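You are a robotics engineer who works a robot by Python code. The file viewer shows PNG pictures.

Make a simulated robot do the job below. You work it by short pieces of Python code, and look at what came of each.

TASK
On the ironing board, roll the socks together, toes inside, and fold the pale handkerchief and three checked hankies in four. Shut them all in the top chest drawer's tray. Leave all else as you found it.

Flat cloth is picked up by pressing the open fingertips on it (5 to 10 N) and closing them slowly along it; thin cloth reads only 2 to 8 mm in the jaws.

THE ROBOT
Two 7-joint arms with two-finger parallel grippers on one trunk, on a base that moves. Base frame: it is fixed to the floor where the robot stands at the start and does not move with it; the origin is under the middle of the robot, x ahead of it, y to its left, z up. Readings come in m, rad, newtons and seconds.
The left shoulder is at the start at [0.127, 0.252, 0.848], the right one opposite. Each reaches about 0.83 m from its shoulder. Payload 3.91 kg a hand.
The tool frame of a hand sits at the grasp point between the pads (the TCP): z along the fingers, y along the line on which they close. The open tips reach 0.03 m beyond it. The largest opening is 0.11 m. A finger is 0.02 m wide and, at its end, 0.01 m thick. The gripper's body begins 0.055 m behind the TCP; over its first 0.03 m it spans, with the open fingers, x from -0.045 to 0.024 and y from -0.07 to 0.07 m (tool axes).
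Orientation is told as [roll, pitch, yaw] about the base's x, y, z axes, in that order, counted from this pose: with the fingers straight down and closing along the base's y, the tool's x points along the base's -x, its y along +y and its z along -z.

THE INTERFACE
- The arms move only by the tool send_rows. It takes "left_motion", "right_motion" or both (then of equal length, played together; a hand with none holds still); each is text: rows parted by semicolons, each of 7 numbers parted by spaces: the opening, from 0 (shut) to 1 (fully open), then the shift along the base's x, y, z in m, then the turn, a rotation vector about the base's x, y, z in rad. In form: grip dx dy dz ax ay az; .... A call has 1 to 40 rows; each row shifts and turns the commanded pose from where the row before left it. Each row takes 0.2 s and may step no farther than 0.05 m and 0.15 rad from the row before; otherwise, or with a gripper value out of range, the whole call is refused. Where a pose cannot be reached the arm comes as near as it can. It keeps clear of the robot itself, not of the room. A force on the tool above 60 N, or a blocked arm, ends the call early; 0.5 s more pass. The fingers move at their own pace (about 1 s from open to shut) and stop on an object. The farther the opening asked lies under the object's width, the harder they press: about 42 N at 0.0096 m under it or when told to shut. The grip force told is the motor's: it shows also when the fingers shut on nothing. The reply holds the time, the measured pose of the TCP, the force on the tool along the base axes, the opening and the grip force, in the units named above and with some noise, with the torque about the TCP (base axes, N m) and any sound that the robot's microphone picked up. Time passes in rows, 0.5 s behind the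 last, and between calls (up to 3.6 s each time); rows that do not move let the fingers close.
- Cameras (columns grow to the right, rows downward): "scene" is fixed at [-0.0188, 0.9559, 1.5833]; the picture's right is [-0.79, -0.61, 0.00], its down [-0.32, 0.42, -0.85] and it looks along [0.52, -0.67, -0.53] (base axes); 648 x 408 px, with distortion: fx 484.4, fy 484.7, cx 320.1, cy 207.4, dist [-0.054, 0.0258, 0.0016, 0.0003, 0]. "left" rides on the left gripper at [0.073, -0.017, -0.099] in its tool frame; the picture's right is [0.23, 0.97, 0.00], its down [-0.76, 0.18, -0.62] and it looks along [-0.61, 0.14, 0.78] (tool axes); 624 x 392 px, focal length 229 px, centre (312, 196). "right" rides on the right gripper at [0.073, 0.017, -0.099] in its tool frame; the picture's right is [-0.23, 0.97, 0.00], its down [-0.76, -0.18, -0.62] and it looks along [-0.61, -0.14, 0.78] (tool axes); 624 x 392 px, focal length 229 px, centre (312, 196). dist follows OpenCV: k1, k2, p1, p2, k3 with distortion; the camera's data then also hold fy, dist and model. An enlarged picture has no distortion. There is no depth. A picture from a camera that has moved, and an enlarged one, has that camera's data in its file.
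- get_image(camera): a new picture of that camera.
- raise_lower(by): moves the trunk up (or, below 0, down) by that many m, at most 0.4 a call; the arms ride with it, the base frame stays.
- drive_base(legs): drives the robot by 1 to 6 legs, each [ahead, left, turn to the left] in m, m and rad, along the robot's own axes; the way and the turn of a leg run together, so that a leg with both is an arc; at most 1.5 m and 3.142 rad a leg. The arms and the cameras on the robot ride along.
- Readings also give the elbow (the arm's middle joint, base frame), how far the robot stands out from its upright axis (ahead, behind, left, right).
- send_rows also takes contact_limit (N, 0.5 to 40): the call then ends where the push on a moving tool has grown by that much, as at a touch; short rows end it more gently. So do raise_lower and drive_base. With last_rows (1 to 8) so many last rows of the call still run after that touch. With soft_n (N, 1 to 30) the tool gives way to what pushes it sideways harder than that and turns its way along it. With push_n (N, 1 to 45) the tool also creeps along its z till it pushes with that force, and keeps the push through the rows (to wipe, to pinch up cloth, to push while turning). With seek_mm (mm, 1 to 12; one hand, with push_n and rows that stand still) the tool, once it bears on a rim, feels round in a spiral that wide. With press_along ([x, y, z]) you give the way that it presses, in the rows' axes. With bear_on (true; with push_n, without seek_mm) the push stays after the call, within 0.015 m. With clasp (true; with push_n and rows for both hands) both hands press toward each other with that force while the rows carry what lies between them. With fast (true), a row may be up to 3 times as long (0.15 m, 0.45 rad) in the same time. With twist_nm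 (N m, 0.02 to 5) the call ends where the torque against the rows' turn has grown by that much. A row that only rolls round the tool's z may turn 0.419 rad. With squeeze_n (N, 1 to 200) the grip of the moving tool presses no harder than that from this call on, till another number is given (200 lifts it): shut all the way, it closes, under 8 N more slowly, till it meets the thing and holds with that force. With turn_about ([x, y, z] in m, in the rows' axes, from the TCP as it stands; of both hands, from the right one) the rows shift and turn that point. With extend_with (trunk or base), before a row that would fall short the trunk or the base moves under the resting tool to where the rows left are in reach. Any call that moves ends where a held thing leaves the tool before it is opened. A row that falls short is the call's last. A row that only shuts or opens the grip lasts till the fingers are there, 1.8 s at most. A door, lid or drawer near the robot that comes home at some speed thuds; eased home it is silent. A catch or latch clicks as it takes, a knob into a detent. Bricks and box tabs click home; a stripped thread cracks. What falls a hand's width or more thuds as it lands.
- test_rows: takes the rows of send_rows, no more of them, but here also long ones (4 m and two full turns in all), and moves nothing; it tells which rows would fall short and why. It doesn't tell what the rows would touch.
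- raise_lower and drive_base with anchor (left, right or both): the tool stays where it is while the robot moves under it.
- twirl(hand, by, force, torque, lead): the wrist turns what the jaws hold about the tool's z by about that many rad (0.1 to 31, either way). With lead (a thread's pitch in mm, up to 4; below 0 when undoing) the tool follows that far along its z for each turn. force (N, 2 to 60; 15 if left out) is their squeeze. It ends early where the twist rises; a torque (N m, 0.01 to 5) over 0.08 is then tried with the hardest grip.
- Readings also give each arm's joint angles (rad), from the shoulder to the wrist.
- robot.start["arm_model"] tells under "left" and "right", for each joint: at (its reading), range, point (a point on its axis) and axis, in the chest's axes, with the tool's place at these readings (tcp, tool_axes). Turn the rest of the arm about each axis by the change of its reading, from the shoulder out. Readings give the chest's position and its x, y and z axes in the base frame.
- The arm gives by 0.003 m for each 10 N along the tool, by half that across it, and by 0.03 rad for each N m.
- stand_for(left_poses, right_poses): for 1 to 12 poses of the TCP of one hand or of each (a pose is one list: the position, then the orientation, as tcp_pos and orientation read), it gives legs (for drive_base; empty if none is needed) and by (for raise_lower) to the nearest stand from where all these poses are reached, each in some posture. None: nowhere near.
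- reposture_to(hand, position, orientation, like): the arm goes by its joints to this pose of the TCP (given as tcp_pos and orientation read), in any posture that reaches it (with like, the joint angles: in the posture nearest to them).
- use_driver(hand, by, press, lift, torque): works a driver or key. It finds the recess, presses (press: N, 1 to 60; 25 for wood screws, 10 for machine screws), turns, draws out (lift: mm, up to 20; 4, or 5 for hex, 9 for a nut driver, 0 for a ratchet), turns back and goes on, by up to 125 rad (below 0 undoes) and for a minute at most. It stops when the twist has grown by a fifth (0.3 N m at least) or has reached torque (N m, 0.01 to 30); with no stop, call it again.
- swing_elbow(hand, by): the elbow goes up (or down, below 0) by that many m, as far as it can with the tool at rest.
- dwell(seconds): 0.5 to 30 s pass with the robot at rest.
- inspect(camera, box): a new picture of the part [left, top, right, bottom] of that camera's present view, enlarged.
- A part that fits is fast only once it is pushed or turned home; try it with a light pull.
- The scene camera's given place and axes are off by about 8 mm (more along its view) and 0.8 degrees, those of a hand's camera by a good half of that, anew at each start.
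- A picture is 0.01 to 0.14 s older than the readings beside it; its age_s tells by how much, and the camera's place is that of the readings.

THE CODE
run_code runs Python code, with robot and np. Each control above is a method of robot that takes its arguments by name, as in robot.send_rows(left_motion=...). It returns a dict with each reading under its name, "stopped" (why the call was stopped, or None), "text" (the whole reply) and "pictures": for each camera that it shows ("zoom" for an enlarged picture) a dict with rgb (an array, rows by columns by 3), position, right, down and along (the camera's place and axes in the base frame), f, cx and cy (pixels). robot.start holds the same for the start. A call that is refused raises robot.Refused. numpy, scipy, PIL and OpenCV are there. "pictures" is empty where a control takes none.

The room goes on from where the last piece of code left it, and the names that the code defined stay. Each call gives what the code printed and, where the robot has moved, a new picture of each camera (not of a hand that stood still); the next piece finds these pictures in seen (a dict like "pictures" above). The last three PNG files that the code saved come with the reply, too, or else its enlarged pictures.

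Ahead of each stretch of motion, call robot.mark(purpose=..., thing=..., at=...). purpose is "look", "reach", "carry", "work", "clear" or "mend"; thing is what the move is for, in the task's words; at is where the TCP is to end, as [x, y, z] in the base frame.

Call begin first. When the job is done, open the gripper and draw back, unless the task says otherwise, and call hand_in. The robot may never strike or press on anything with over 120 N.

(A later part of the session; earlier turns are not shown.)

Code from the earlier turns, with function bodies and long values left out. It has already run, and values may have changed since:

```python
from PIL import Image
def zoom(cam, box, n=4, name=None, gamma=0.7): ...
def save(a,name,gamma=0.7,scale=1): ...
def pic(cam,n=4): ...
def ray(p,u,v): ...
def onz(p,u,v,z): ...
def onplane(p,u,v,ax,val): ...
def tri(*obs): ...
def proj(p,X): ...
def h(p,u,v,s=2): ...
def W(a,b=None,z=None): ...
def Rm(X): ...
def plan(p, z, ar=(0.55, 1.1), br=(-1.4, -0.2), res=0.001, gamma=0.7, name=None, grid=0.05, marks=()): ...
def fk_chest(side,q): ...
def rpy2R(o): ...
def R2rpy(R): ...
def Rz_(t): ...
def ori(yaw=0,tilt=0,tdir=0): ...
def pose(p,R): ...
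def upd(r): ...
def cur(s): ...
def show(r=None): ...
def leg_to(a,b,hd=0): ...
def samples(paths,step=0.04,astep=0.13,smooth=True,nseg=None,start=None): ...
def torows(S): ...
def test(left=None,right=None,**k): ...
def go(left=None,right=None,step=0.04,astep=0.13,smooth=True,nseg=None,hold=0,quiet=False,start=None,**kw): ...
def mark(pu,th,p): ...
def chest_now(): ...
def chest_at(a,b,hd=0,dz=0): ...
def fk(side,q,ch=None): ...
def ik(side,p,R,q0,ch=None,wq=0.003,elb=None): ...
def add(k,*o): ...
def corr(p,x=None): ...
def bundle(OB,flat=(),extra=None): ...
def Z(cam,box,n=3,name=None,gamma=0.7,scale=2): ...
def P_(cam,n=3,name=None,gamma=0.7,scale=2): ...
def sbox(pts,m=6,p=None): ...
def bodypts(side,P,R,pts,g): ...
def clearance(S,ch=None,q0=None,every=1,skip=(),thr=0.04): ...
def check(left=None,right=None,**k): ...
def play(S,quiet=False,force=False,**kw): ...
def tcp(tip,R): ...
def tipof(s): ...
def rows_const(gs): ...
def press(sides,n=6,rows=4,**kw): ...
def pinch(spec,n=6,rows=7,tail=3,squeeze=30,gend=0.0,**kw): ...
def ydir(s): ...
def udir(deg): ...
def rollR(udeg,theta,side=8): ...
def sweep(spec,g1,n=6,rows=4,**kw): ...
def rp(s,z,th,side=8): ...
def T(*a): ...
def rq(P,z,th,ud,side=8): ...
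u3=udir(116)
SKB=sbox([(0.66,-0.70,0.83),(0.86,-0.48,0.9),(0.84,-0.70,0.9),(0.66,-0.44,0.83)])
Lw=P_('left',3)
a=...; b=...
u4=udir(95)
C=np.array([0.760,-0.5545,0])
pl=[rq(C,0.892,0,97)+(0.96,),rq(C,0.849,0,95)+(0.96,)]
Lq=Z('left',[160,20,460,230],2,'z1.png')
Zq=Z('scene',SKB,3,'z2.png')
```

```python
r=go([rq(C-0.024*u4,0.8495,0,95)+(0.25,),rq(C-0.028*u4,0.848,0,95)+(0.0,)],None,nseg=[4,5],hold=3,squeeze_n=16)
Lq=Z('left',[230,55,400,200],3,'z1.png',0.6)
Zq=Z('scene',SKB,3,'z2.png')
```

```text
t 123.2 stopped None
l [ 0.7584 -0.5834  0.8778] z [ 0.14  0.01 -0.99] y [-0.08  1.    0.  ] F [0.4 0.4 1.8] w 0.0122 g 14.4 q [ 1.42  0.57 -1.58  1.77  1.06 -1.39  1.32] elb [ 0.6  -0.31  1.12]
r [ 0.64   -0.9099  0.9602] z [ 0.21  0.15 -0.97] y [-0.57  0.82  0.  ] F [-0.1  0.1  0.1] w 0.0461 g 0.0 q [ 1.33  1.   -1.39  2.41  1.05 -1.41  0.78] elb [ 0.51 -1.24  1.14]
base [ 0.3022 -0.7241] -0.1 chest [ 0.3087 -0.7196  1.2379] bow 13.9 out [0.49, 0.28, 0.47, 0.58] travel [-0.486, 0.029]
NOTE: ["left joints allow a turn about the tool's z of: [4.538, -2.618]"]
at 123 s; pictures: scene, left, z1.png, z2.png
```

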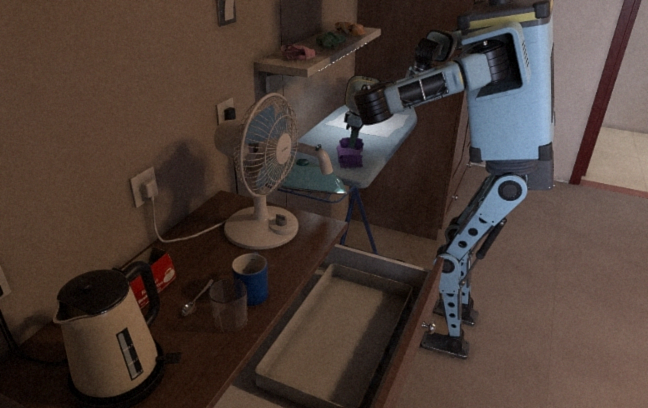

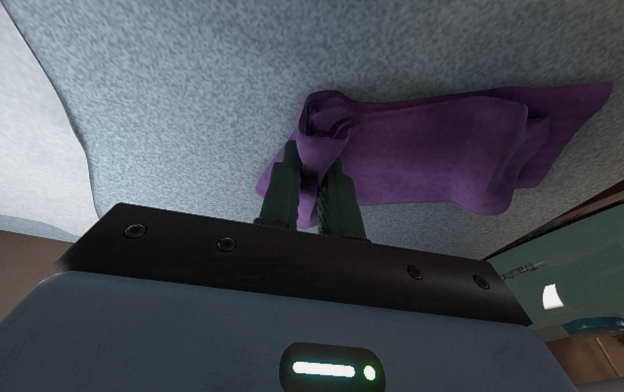

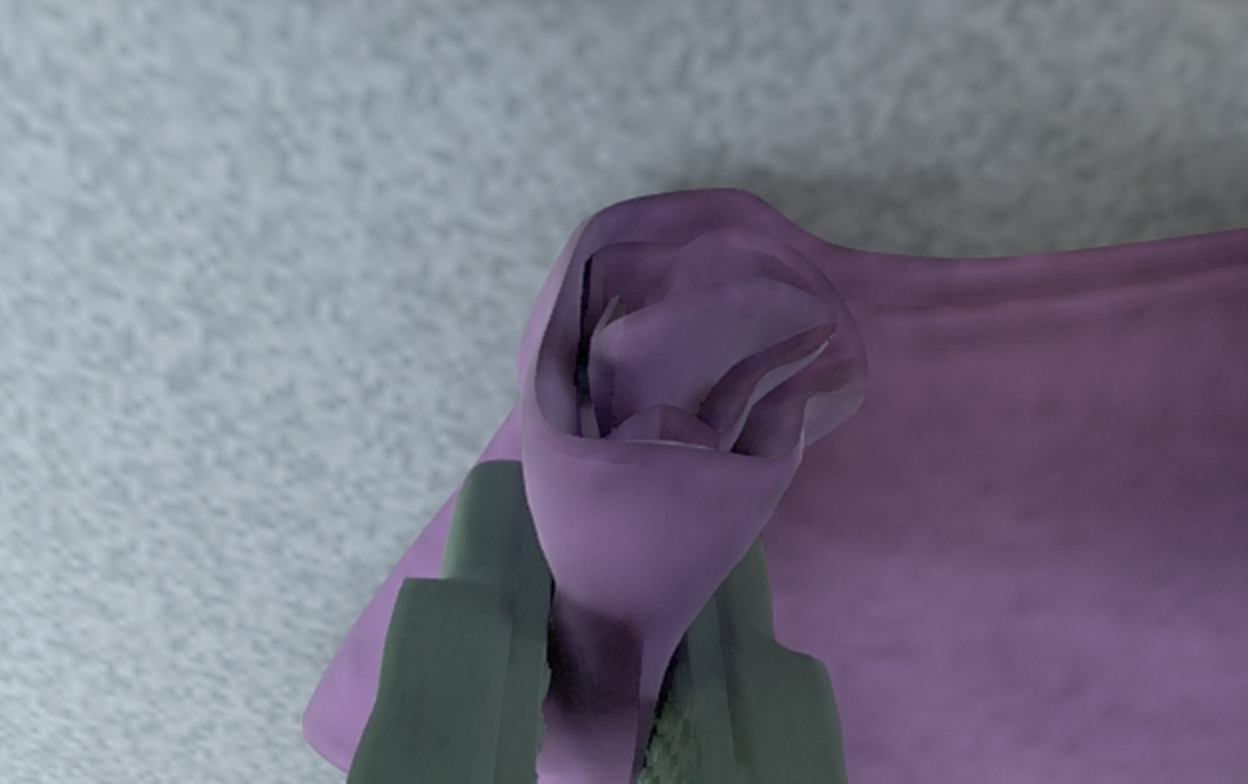

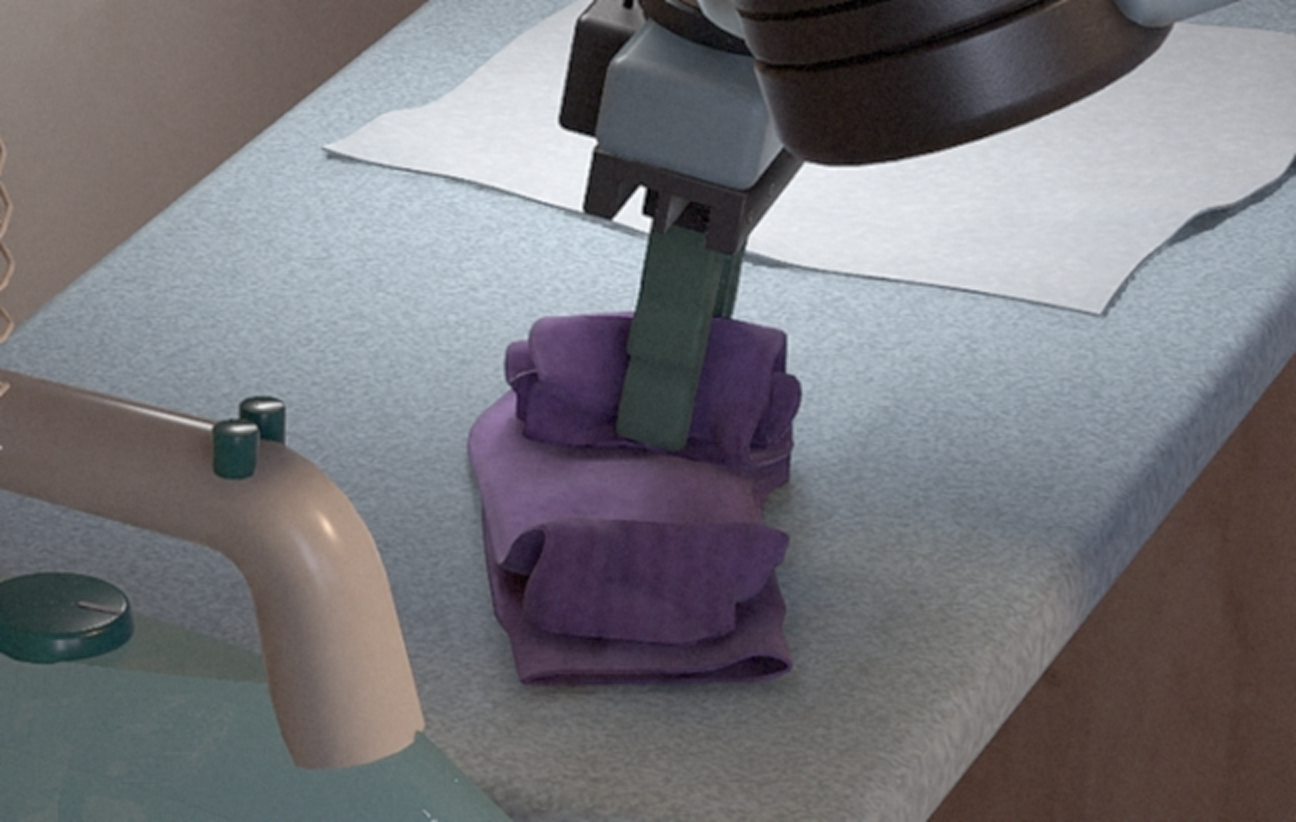

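```python
t0=tipof('left');u5=udir(116);B1=t0-0.10*u5+[-0.012,0,0]
print(t0,B1)
pl=[rq(t0-0.004*u5,0.855,0,95),rq(t0-0.07*u5,0.857,5,97),rq(B1,0.862,15,100),rq(B1+0.008*u5,0.876,40,108,10),rq(B1+0.024*u5,0.874,60,114,12),rq(B1+0.030*u5,0.867,60,115,12)]
if check(pl,None,step=0.014,astep=0.1):
    mark('work','socks',pl[-1][0])
    r=go(pl,None,step=0.014,astep=0.1)
Lq=Z('left',[230,55,400,200],3,'z1.png',0.6)
SKB=sbox([(0.68,-0.74,0.83),(0.86,-0.52,0.9),(0.84,-0.74,0.9),(0.68,-0.50,0.83)])
Zq=Z('scene',SKB,3,'z2.png')
```

```text
[ 0.7627 -0.583   0.8481] [ 0.7945 -0.6729  0.8481]
TEST 18 rows: every row is in reach
left ik err 0.0000 q [ 0.81  0.77 -1.13  1.89  0.63 -0.43  1.69] elb [ 0.48 -0.25  1.02]
right ik err 0.0000 q [ 1.33  1.   -1.39  2.41  1.05 -1.41  0.78] elb [ 0.51 -1.24  1.14]
hands (0.16, 'cam', 'body', 8)
near: {('left', 'board'): (0.013, 'body', 18)}
t 127.2 stopped None
l [ 0.7645 -0.6251  0.8814] z [ 0.54 -0.68 -0.49] y [-0.21  0.45 -0.87] F [-0.1 -0.3  0.1] w 0.0112 g 15.1 q [ 0.85  0.79 -1.18  1.9   0.61 -0.4   1.74] elb [ 0.48 -0.25  1.03]
r [ 0.6399 -0.9099  0.96  ] z [ 0.21  0.15 -0.97] y [-0.57  0.82  0.  ] F [-0.4 -0.   0.4] w 0.0461 g 0.0 q [ 1.34  1.   -1.39  2.41  1.05 -1.41  0.78] elb [ 0.51 -1.24  1.14]
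base [ 0.3022 -0.7241] -0.1 chest [ 0.3093 -0.7195  1.2371] bow 14.1 out [0.49, 0.28, 0.54, 0.58] travel [-0.486, 0.029]
NOTE: ["left joints allow a turn about the tool's z of: [6.283, -2.443]"]
at 127 s; pictures: scene, left, z1.png, z2.png
```

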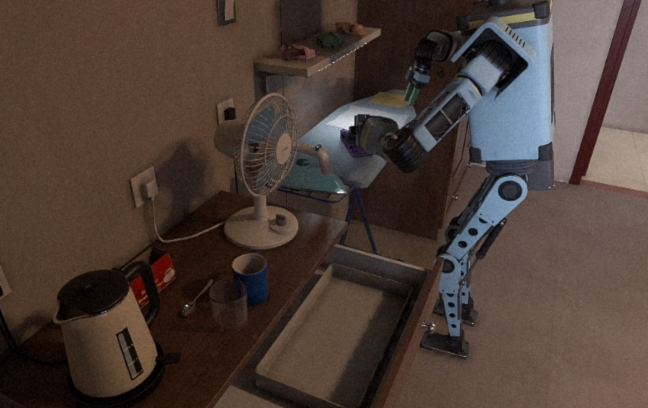

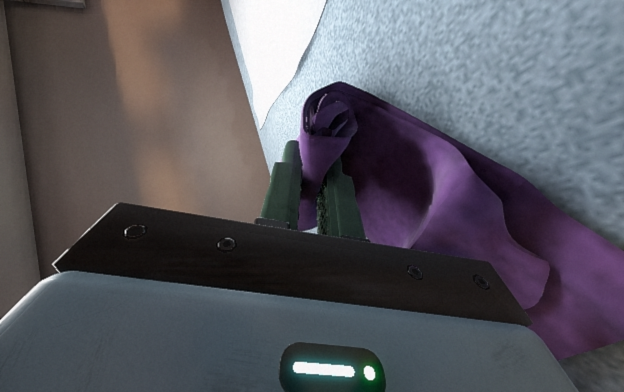

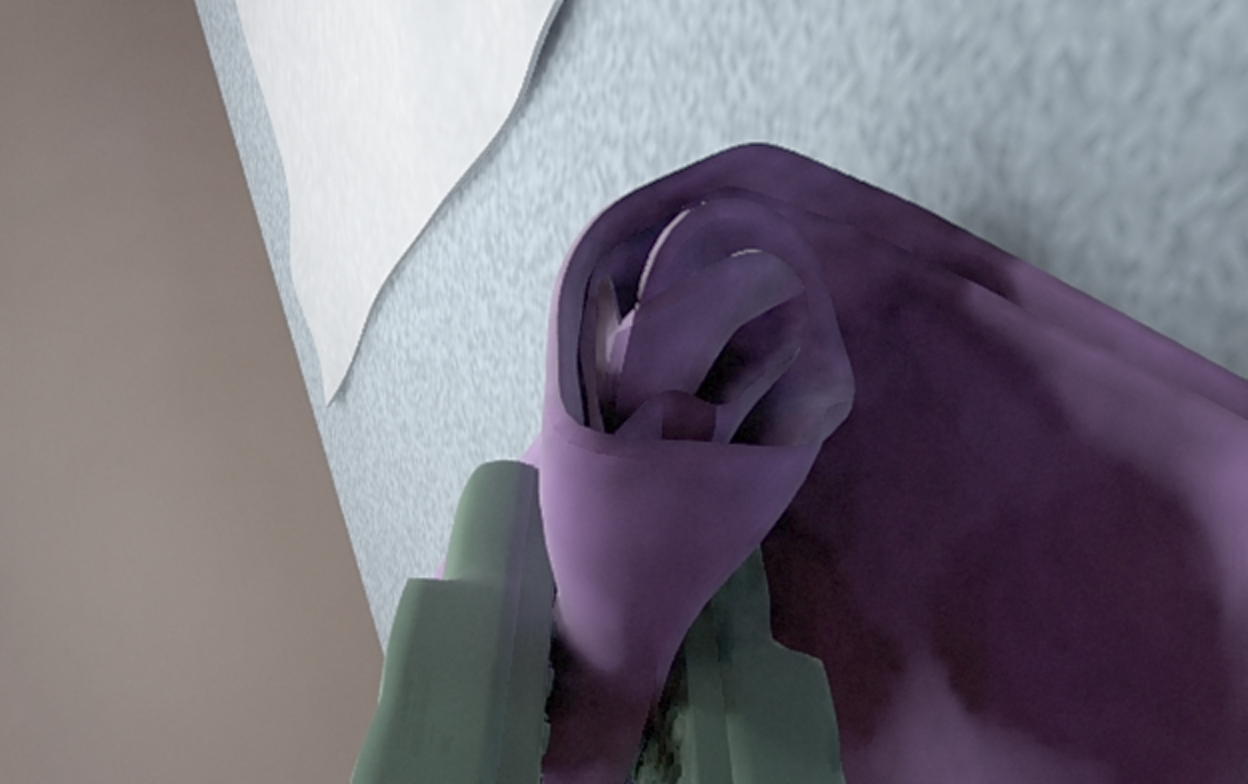

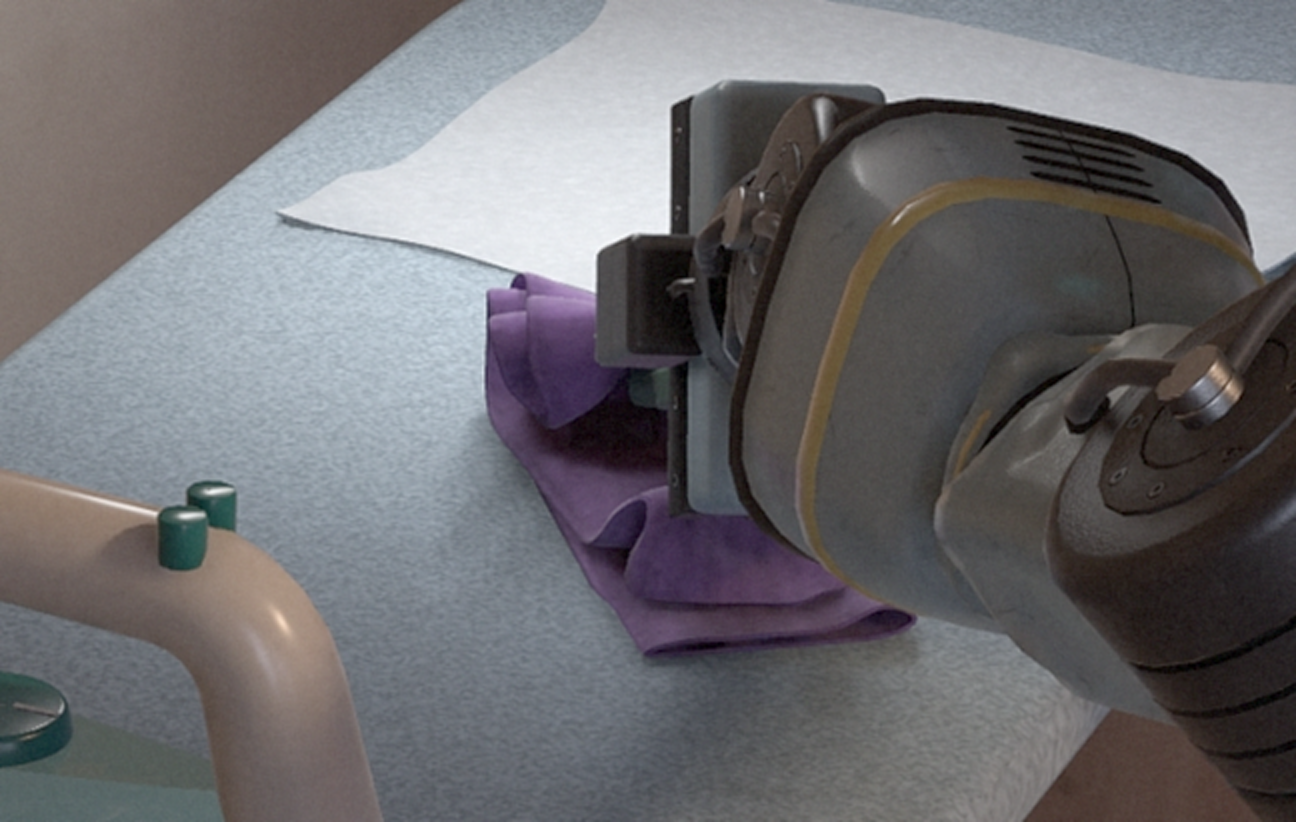

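```python
t1=tipof('left')
pl=[rq(t1+0.003*u5,0.868,57,115,12)+(0.24,),rq(t1+0.030*u5,0.880,48,115,12)+(0.3,),rq(t1+0.035*u5,0.91,20,115,10)+(0.45,),rq(t1+0.005*u5,0.93,-10,115,8)+(0.6,)]
r=go(pl,None,step=[0.01,0.008,0.02,0.03],nseg=[3,0,0,0])
Lq=Z('left',[160,20,460,230],2,'z1.png')
Zq=Z('scene',SKB,3,'z2.png')
Lw=P_('left',3)
a=plan(Lw,0.840,(0.66,0.88),(-0.76,-0.44),0.0005,0.8,None,0.02);b=plan(Lw,0.858,(0.66,0.88),(-0.76,-0.44),0.0005,0.8,None,0.02)
Image.fromarray(np.hstack([a,b])).save('p1.png')
```

```text
t 131.0 stopped None
l [ 0.7781 -0.6487  0.9601] z [ 0.06  0.22 -0.97] y [-0.42  0.89  0.18] F [0.4 0.4 0. ] w 0.0662 g 0.1 q [ 1.52  0.26 -1.44  1.54  1.16 -1.8   1.66] elb [ 0.64 -0.41  1.14]
r [ 0.6402 -0.9099  0.9607] z [ 0.21  0.15 -0.97] y [-0.57  0.82  0.  ] F [-0.5 -0.2  0.2] w 0.0461 g 0.1 q [ 1.34  1.   -1.39  2.41  1.05 -1.41  0.78] elb [ 0.51 -1.24  1.14]
base [ 0.3022 -0.7241] -0.1 chest [ 0.3091 -0.7198  1.2376] bow 14.0 out [0.52, 0.28, 0.37, 0.58] travel [-0.486, 0.029]
NOTE: ["left joints allow a turn about the tool's z of: [4.712, -1.396]"]
at 131 s; pictures: scene, left, z1.png, z2.png, p1.png
```

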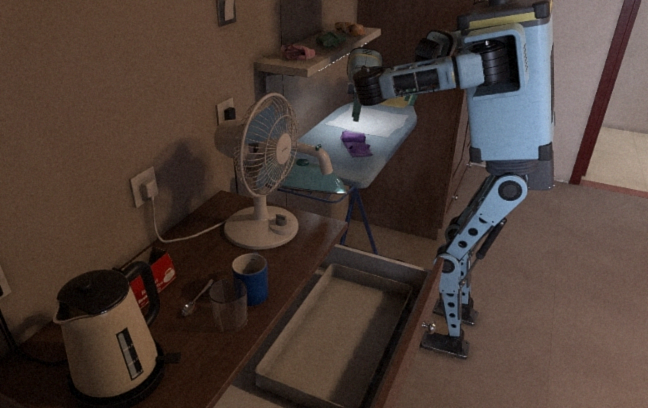

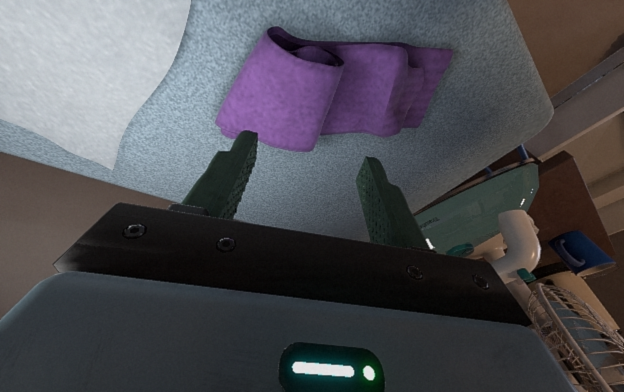

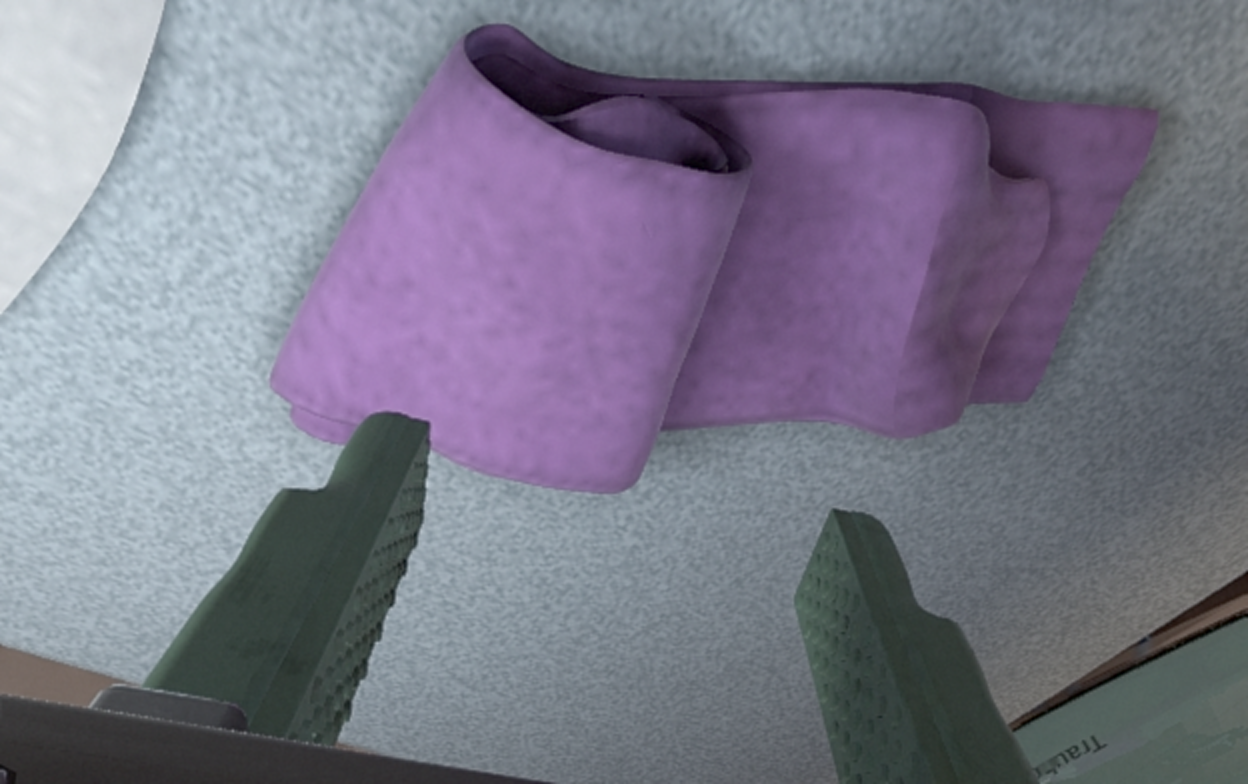

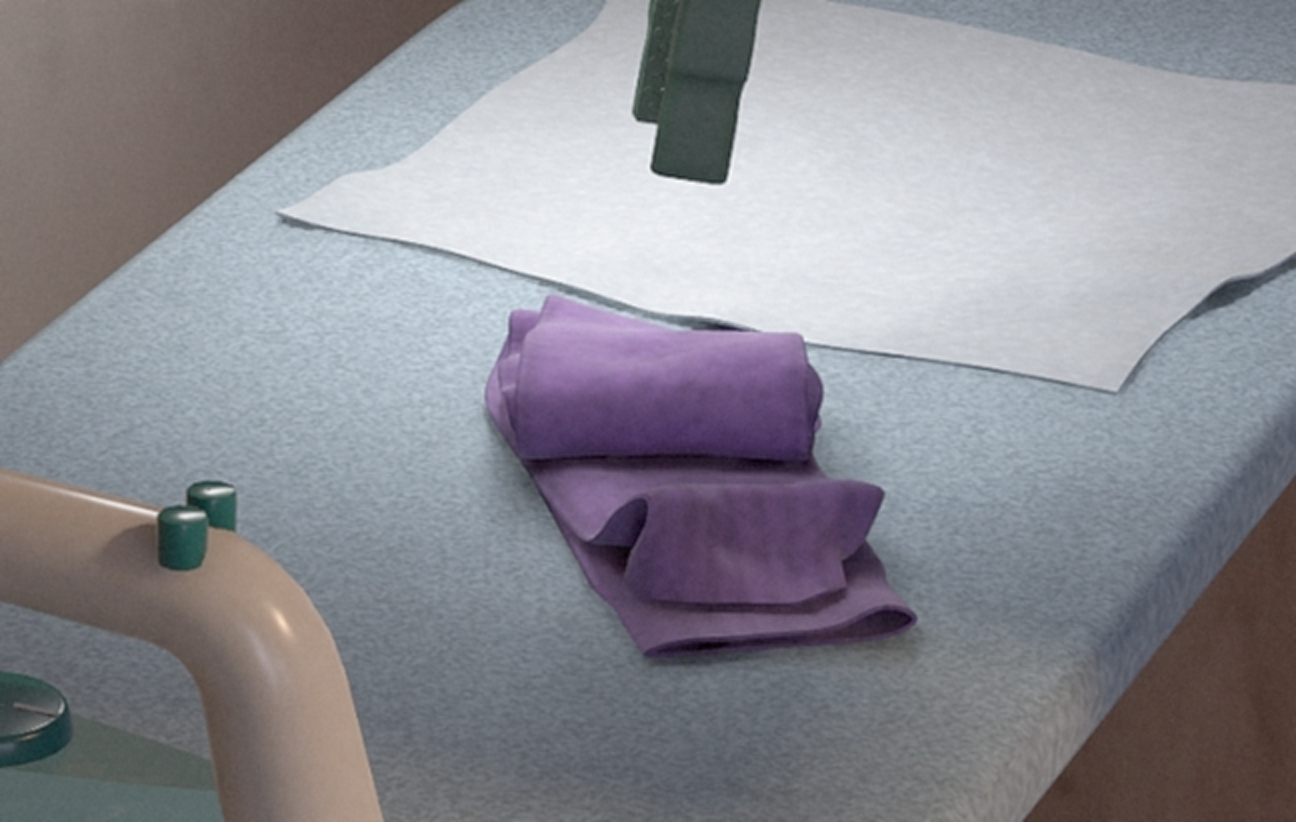

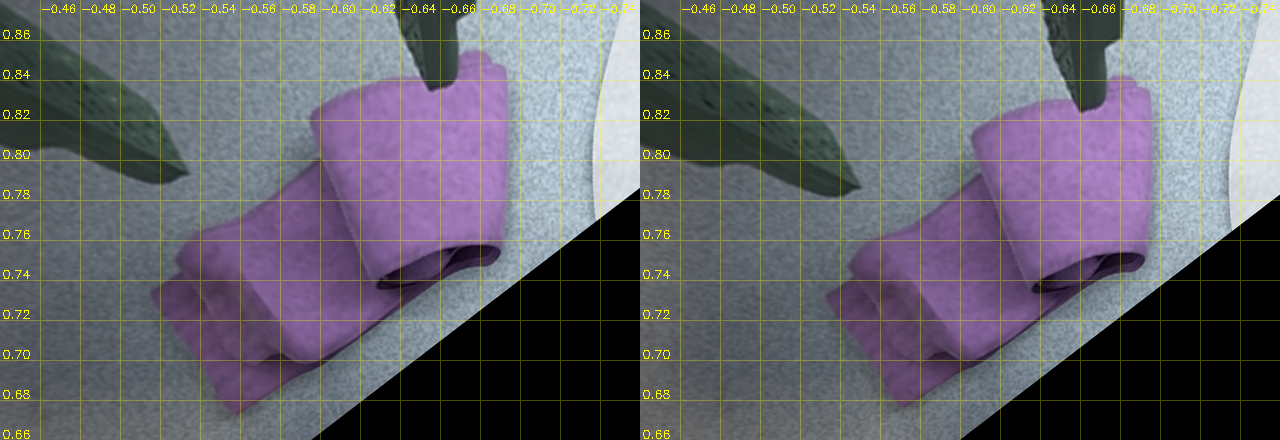

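```python
ud=105;u4=udir(ud);C=np.array([0.785,-0.658,0]);th=-16
w=0.072
pl=[rq(C-0.018*u4,0.89,th,ud)+(w/0.11,),rq(C-0.0115*u4,0.8535,th,ud)+(w/0.11,),rq(C-0.007*u4,0.850,th,ud)+(0.35,),rq(C-0.003*u4,0.8475,th,ud)+(0.0,)]
mark('work','socks',pl[-1][0])
if check(pl,None,step=[0.025,0.012,0.01,0.01]):
    r=go(pl,None,step=[0.025,0.012,0.01,0.01],nseg=[0,0,6,6],hold=3,squeeze_n=16)
Lq=Z('left',[230,55,400,200],3,'z1.png',0.6)
Zq=Z('scene',SKB,3,'z2.png')
```

```text
TEST 9 rows: every row is in reach
left ik err 0.0000 q [ 1.45  0.13 -1.58  1.31  1.06 -1.69  1.46] elb [ 0.64 -0.45  1.11]
right ik err 0.0000 q [ 1.34  1.   -1.39  2.41  1.05 -1.41  0.78] elb [ 0.51 -1.24  1.14]
hands (0.104, 'cam', 'body', 2)
near: {}
t 147.2 stopped None
l [ 0.7839 -0.6696  0.8776] z [ 0.06  0.3  -0.95] y [-0.25  0.93  0.27] F [0.9 1.1 5. ] w 0.0106 g 14.8 q [ 1.44  0.13 -1.56  1.31  1.04 -1.7   1.45] elb [ 0.64 -0.45  1.11]
r [ 0.6398 -0.9098  0.9602] z [ 0.21  0.15 -0.97] y [-0.57  0.82  0.  ] F [-0.3 -0.2  0.3] w 0.0461 g 0.1 q [ 1.33  1.   -1.39  2.41  1.05 -1.41  0.78] elb [ 0.51 -1.24  1.14]
base [ 0.3022 -0.7241] -0.1 chest [ 0.3088 -0.7195  1.2378] bow 13.9 out [0.52, 0.28, 0.33, 0.58] travel [-0.486, 0.029]
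NOTE: ["left joints allow a turn about the tool's z of: [4.538, -1.92]"]
at 149 s; pictures: scene, left, z1.png, z2.png
```

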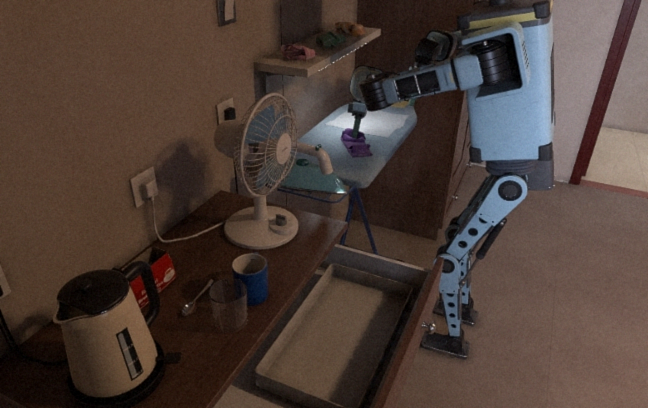

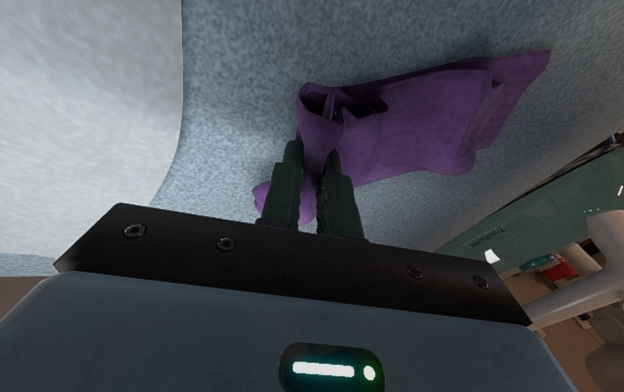

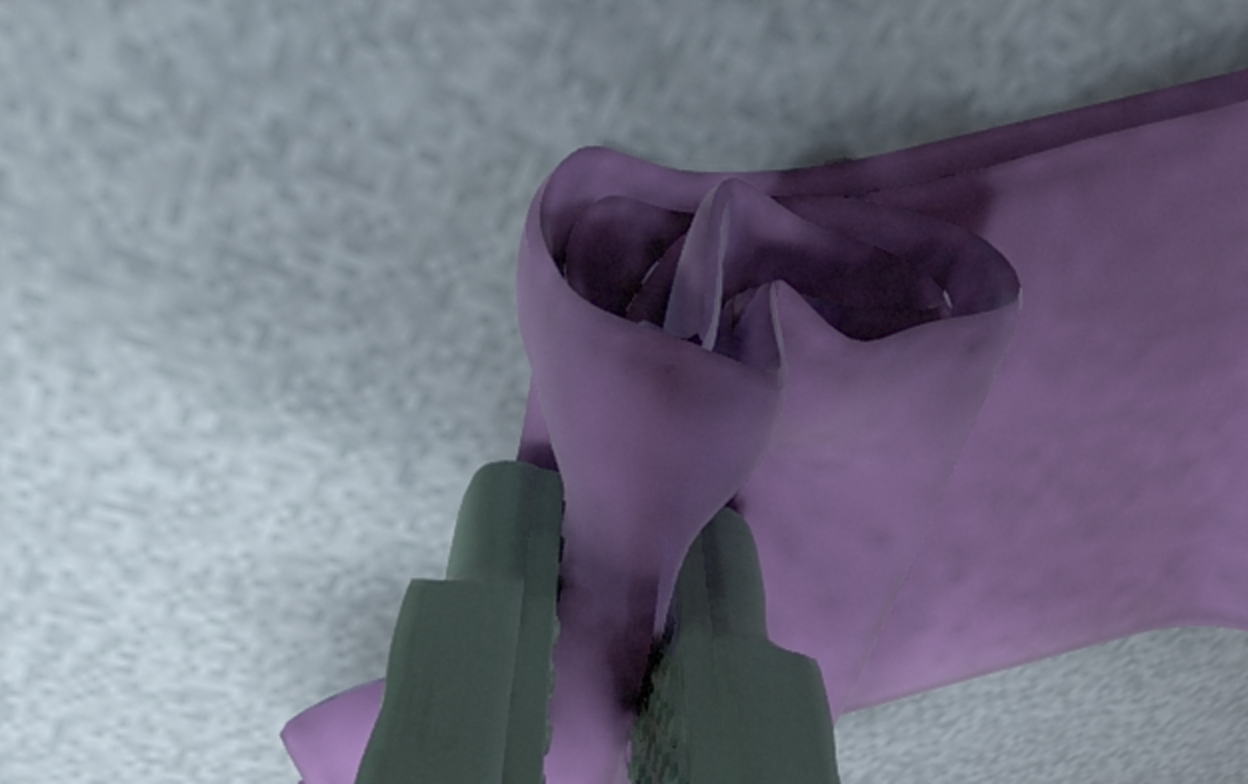

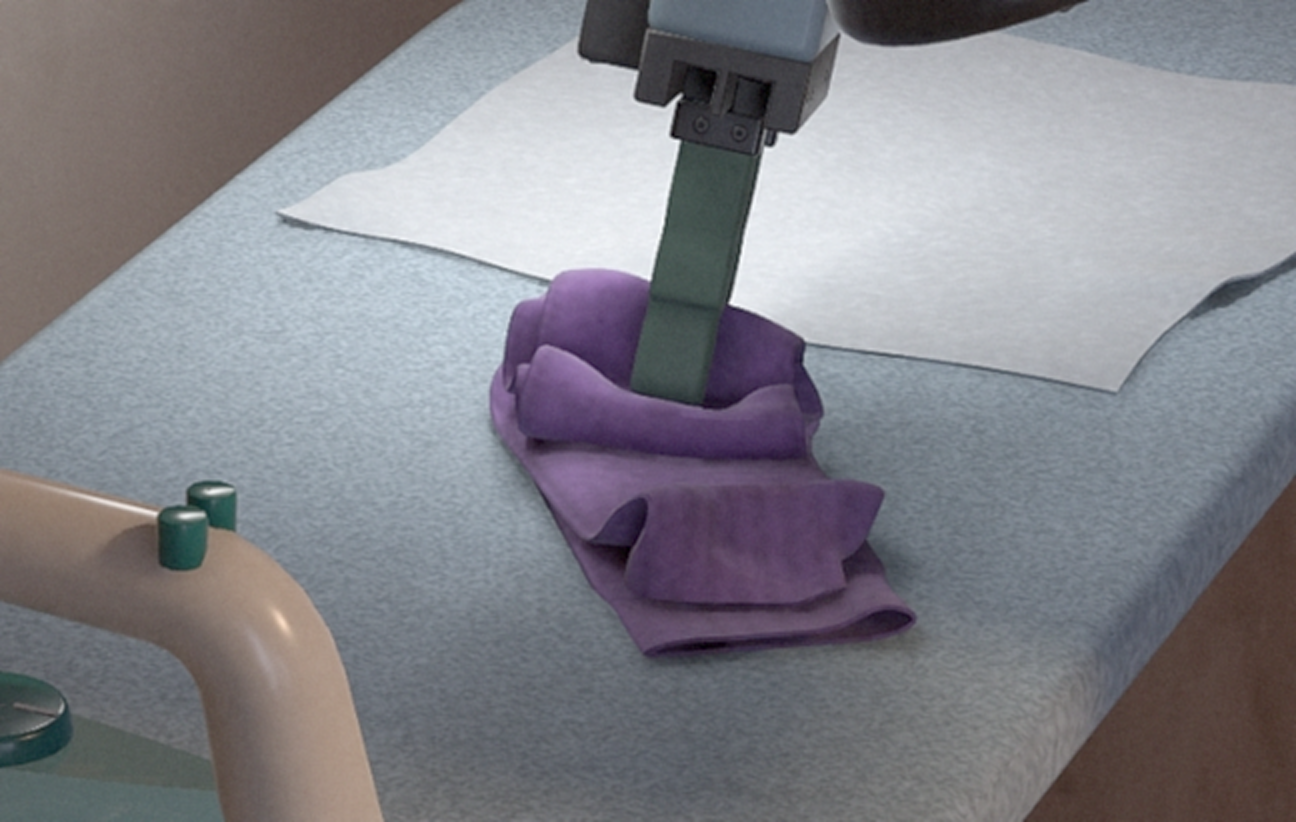

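```python
t0=tipof('left');u5=udir(126)
pl=[rq(t0+0.002*u5,0.865,-5,107),rq(t0+0.012*u5,0.890,22,113),rq(t0+0.032*u5,0.895,48,120),rq(t0+0.052*u5,0.882,55,125,8),rq(t0+0.062*u5,0.867,52,126,8)]
if check(pl,None,step=0.01,astep=0.1):
    mark('work','socks',pl[-1][0])
    r=go(pl,None,step=0.01,astep=0.1)
Lq=Z('left',[230,35,400,180],3,'z1.png',0.6)
Zq=Z('scene',SKB,3,'z2.png')
```

```text
TEST 17 rows: every row is in reach
left ik err 0.0000 q [ 0.76  0.86 -1.09  2.08  0.45 -0.68  1.95] elb [ 0.46 -0.23  1.03]
right ik err 0.0000 q [ 1.33  1.   -1.39  2.41  1.05 -1.41  0.78] elb [ 0.51 -1.24  1.14]
hands (0.123, 'cam', 'body', 0)
near: {('left', 'board'): (0.03, 'body', 17)}
t 152.9 stopped None
l [ 0.7321 -0.5936  0.883 ] z [ 0.57 -0.55 -0.6 ] y [-0.35  0.5  -0.79] F [0.2 0.1 0.1] w 0.0093 g 19.9 q [ 0.79  0.87 -1.14  2.07  0.43 -0.65  1.99] elb [ 0.46 -0.23  1.04]
r [ 0.64   -0.9099  0.9603] z [ 0.21  0.15 -0.97] y [-0.57  0.82  0.  ] F [-0.  -0.1  0. ] w 0.0461 g 0.0 q [ 1.33  1.   -1.39  2.41  1.05 -1.41  0.78] elb [ 0.51 -1.24  1.14]
base [ 0.3022 -0.7241] -0.1 chest [ 0.3091 -0.7196  1.2377] bow 14.0 out [0.46, 0.28, 0.56, 0.58] travel [-0.486, 0.029]
NOTE: ["left joints allow a turn about the tool's z of: [6.283, -2.269]"]
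at 153 s; pictures: scene, left, z1.png, z2.png
```

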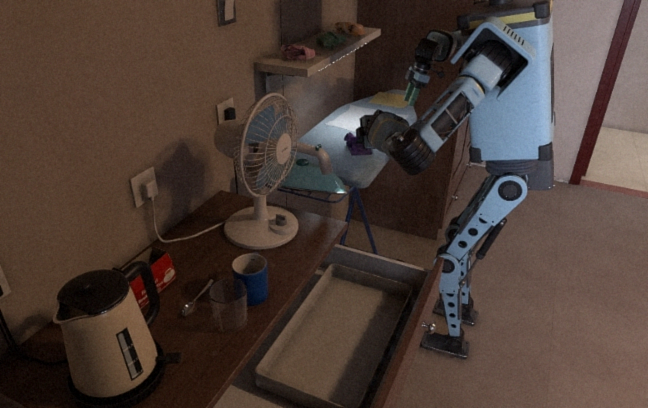

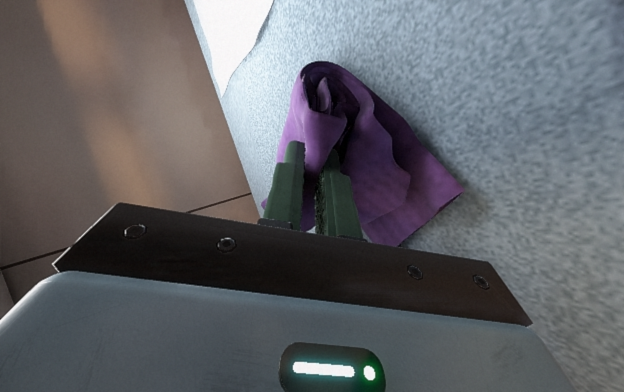

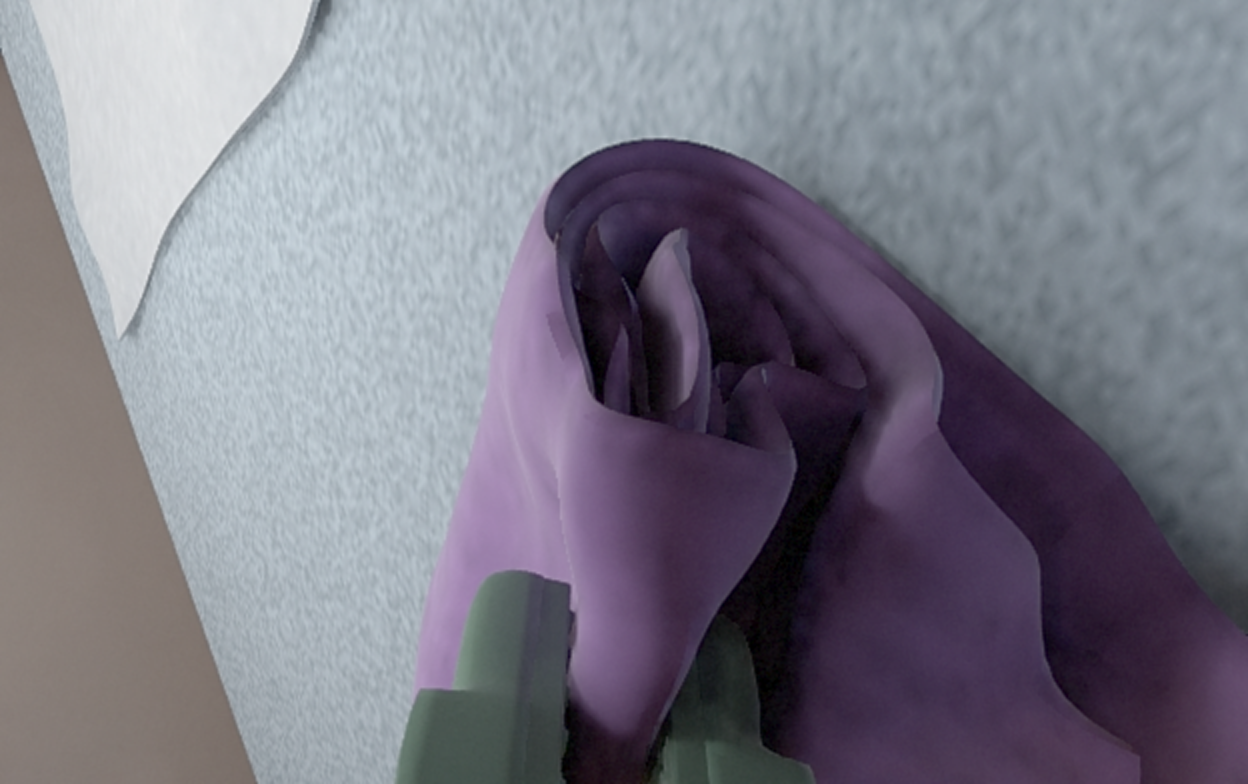

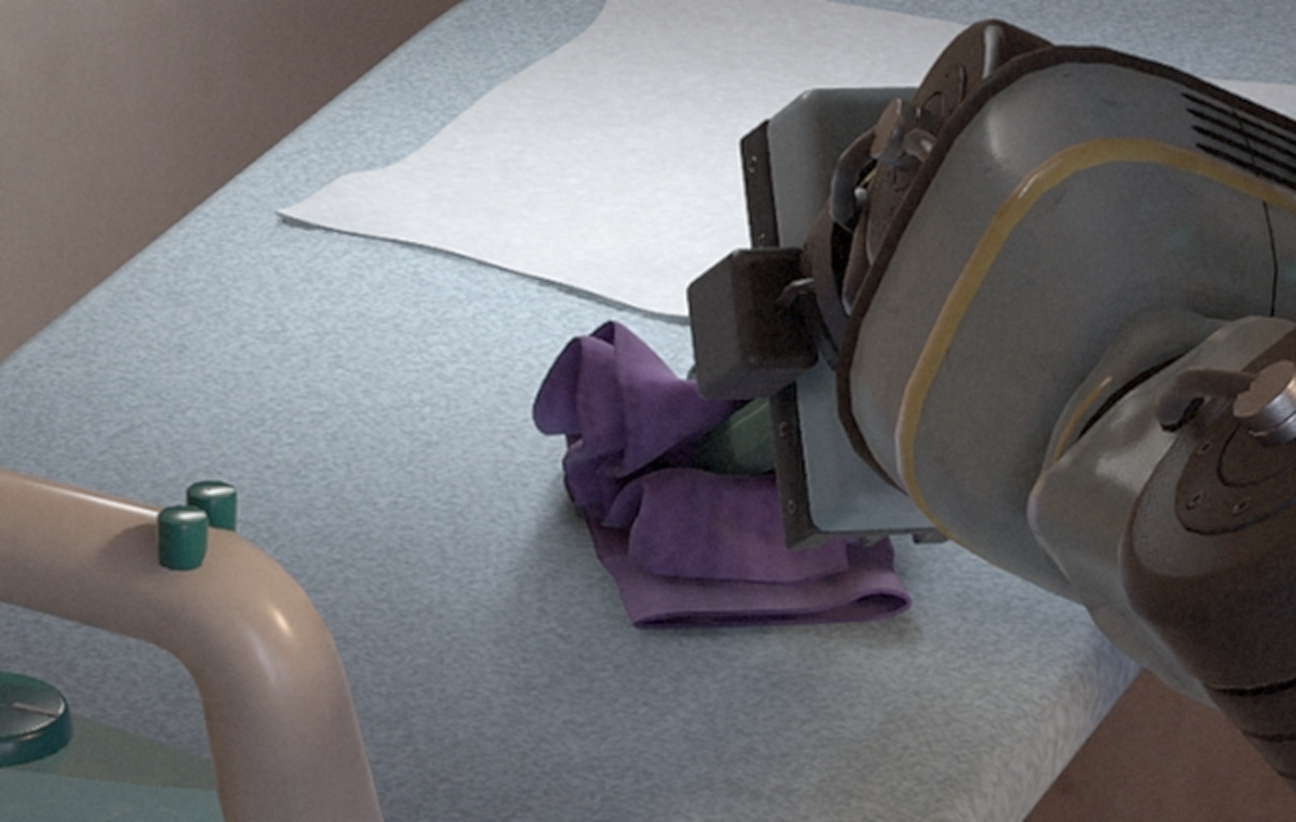

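```python
t1=tipof('left')
pl=[rq(t1+0.012*u5,0.876,55,126,8),rq(t1+0.028*u5,0.872,56,126,8),rq(t1+0.032*u5,0.864,52,126,8)]
if check(pl,None,step=0.006,astep=0.1):
    r=go(pl,None,step=0.006,astep=0.1)
Lq=Z('left',[230,35,400,180],3,'z1.png',0.6)
Zq=Z('scene',SKB,3,'z2.png')
```

```text
TEST 8 rows: every row is in reach
left ik err 0.0000 q [ 0.74  0.96 -1.13  2.13  0.42 -0.61  2.  ] elb [ 0.44 -0.21  1.05]
right ik err 0.0000 q [ 1.33  1.   -1.39  2.41  1.05 -1.41  0.78] elb [ 0.51 -1.24  1.14]
hands (0.229, 'cam', 'body', 0)
near: {('left', 'board'): (0.027, 'body', 8)}
t 154.8 stopped None
l [ 0.7128 -0.5677  0.8827] z [ 0.57 -0.55 -0.61] y [-0.36  0.5  -0.78] F [ 0.2 -0.1  0.3] w 0.0093 g 20.0 q [ 0.74  0.97 -1.12  2.13  0.43 -0.61  1.99] elb [ 0.44 -0.21  1.05]
r [ 0.6401 -0.91    0.9602] z [ 0.21  0.15 -0.97] y [-0.57  0.82  0.  ] F [-0.1 -0.3 -0.1] w 0.0461 g 0.0 q [ 1.33  1.   -1.39  2.41  1.05 -1.41  0.78] elb [ 0.51 -1.24  1.14]
base [ 0.3022 -0.7241] -0.1 chest [ 0.3092 -0.7196  1.2377] bow 14.0 out [0.44, 0.28, 0.58, 0.58] travel [-0.486, 0.029]
NOTE: ["left joints allow a turn about the tool's z of: [6.283, -2.269]"]
at 155 s; pictures: scene, left, z1.png, z2.png
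```

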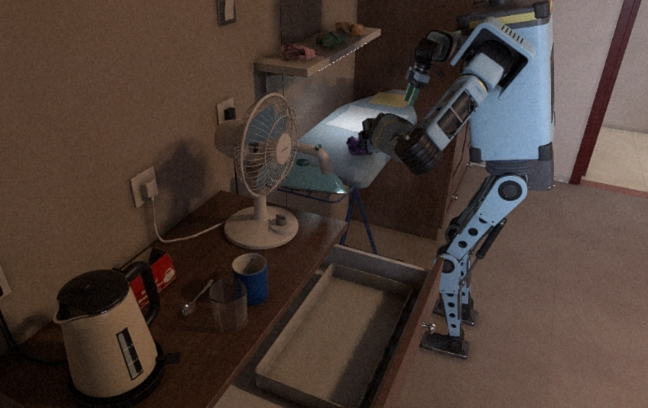

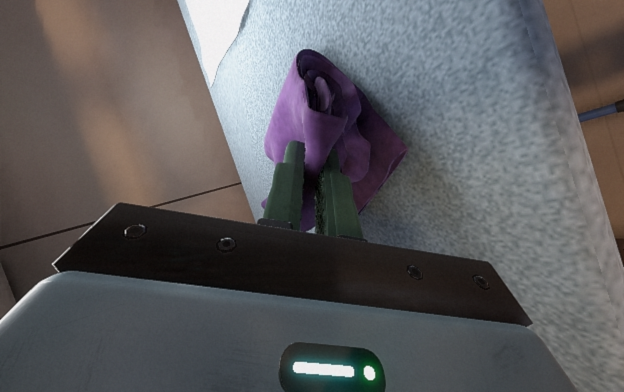

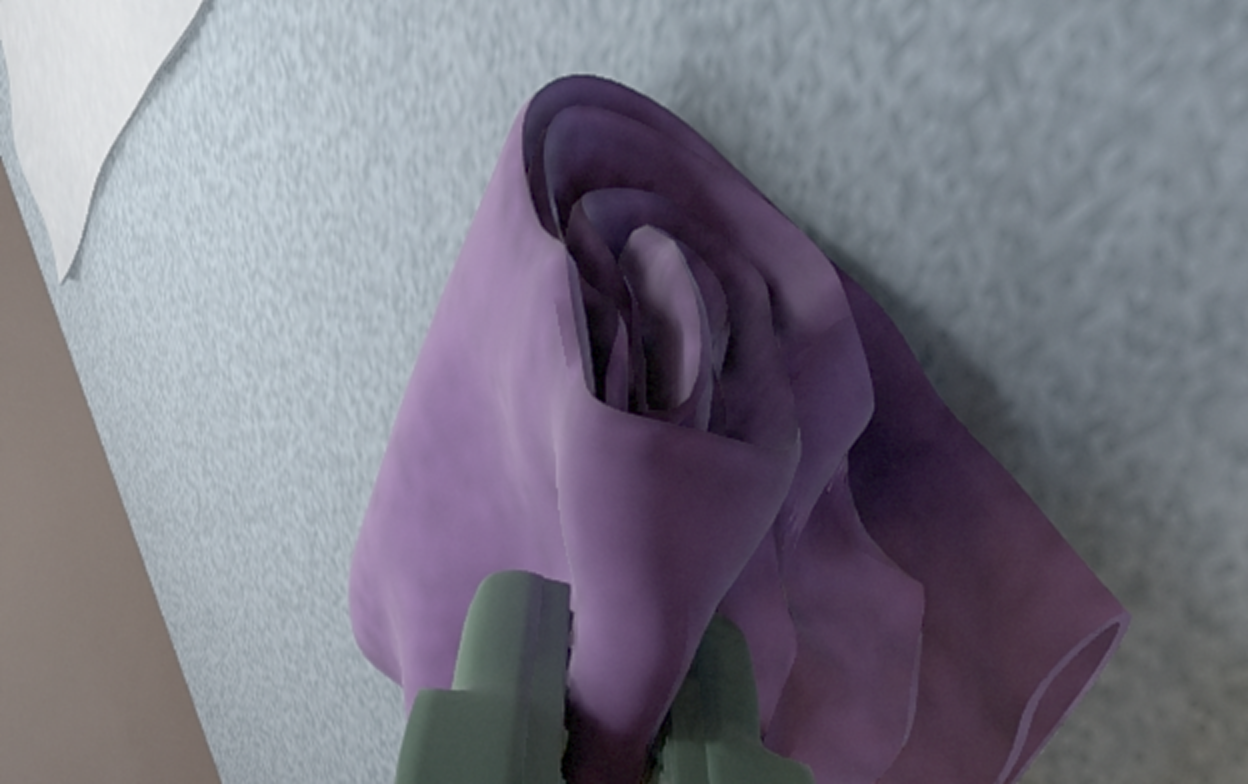

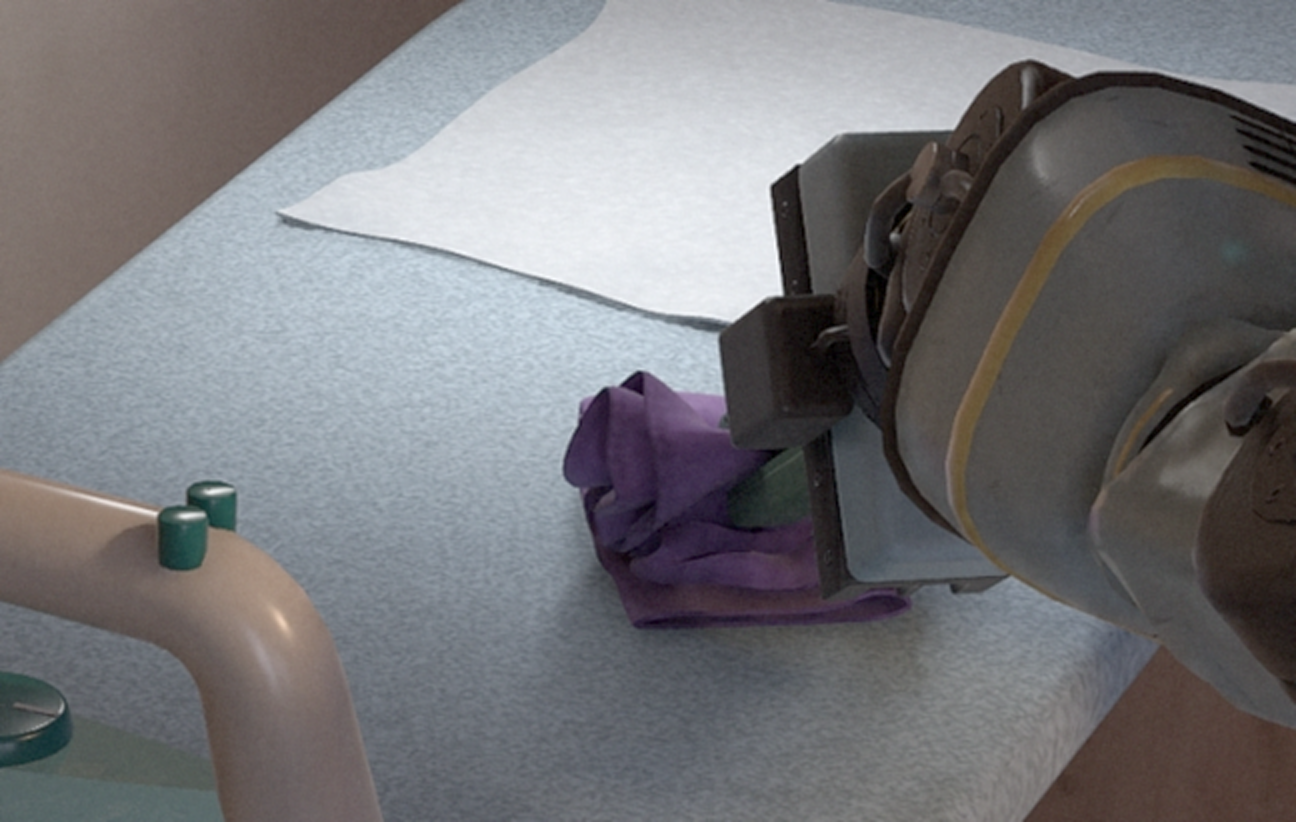

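```python
t1=tipof('left')
pl=[rq(t1+0.002*u5,0.867,50,126,8)+(0.22,),rq(t1+0.028*u5,0.880,42,126,8)+(0.28,),rq(t1+0.030*u5,0.91,20,124,10)+(0.45,),rq(t1-0.01*u5,0.93,-5,122,12)+(0.6,)]
r=go(pl,None,step=[0.01,0.008,0.02,0.03],nseg=[3,0,0,0])
Lq=Z('left',[160,20,460,230],2,'z1.png')
Zq=Z('scene',SKB,3,'z2.png')
Lw=P_('left',3)
a=plan(Lw,0.840,(0.62,0.84),(-0.72,-0.44),0.0005,0.8,None,0.02);b=plan(Lw,0.865,(0.62,0.84),(-0.72,-0.44),0.0005,0.8,None,0.02)
Image.fromarray(np.hstack([a,b])).save('p1.png')
```

```text
t 158.2 stopped None
l [ 0.7322 -0.5975  0.9592] z [ 0.13  0.18 -0.97] y [-0.53  0.84  0.09] F [ 0.2  0.4 -0.1] w 0.0666 g 0.0 q [ 1.42  0.48 -1.38  1.89  1.07 -1.83  1.88] elb [ 0.61 -0.34  1.12]
r [ 0.64   -0.9101  0.9598] z [ 0.21  0.15 -0.97] y [-0.57  0.82  0.  ] F [-0.4  0.1 -0.1] w 0.0461 g 0.1 q [ 1.34  1.   -1.39  2.41  1.05 -1.41  0.78] elb [ 0.51 -1.24  1.14]
base [ 0.3022 -0.7241] -0.1 chest [ 0.3096 -0.72    1.2373] bow 14.0 out [0.47, 0.28, 0.44, 0.58] travel [-0.486, 0.029]
NOTE: ["left joints allow a turn about the tool's z of: [5.061, -1.222]"]
at 158 s; pictures: scene, left, z1.png, z2.png, p1.png
```

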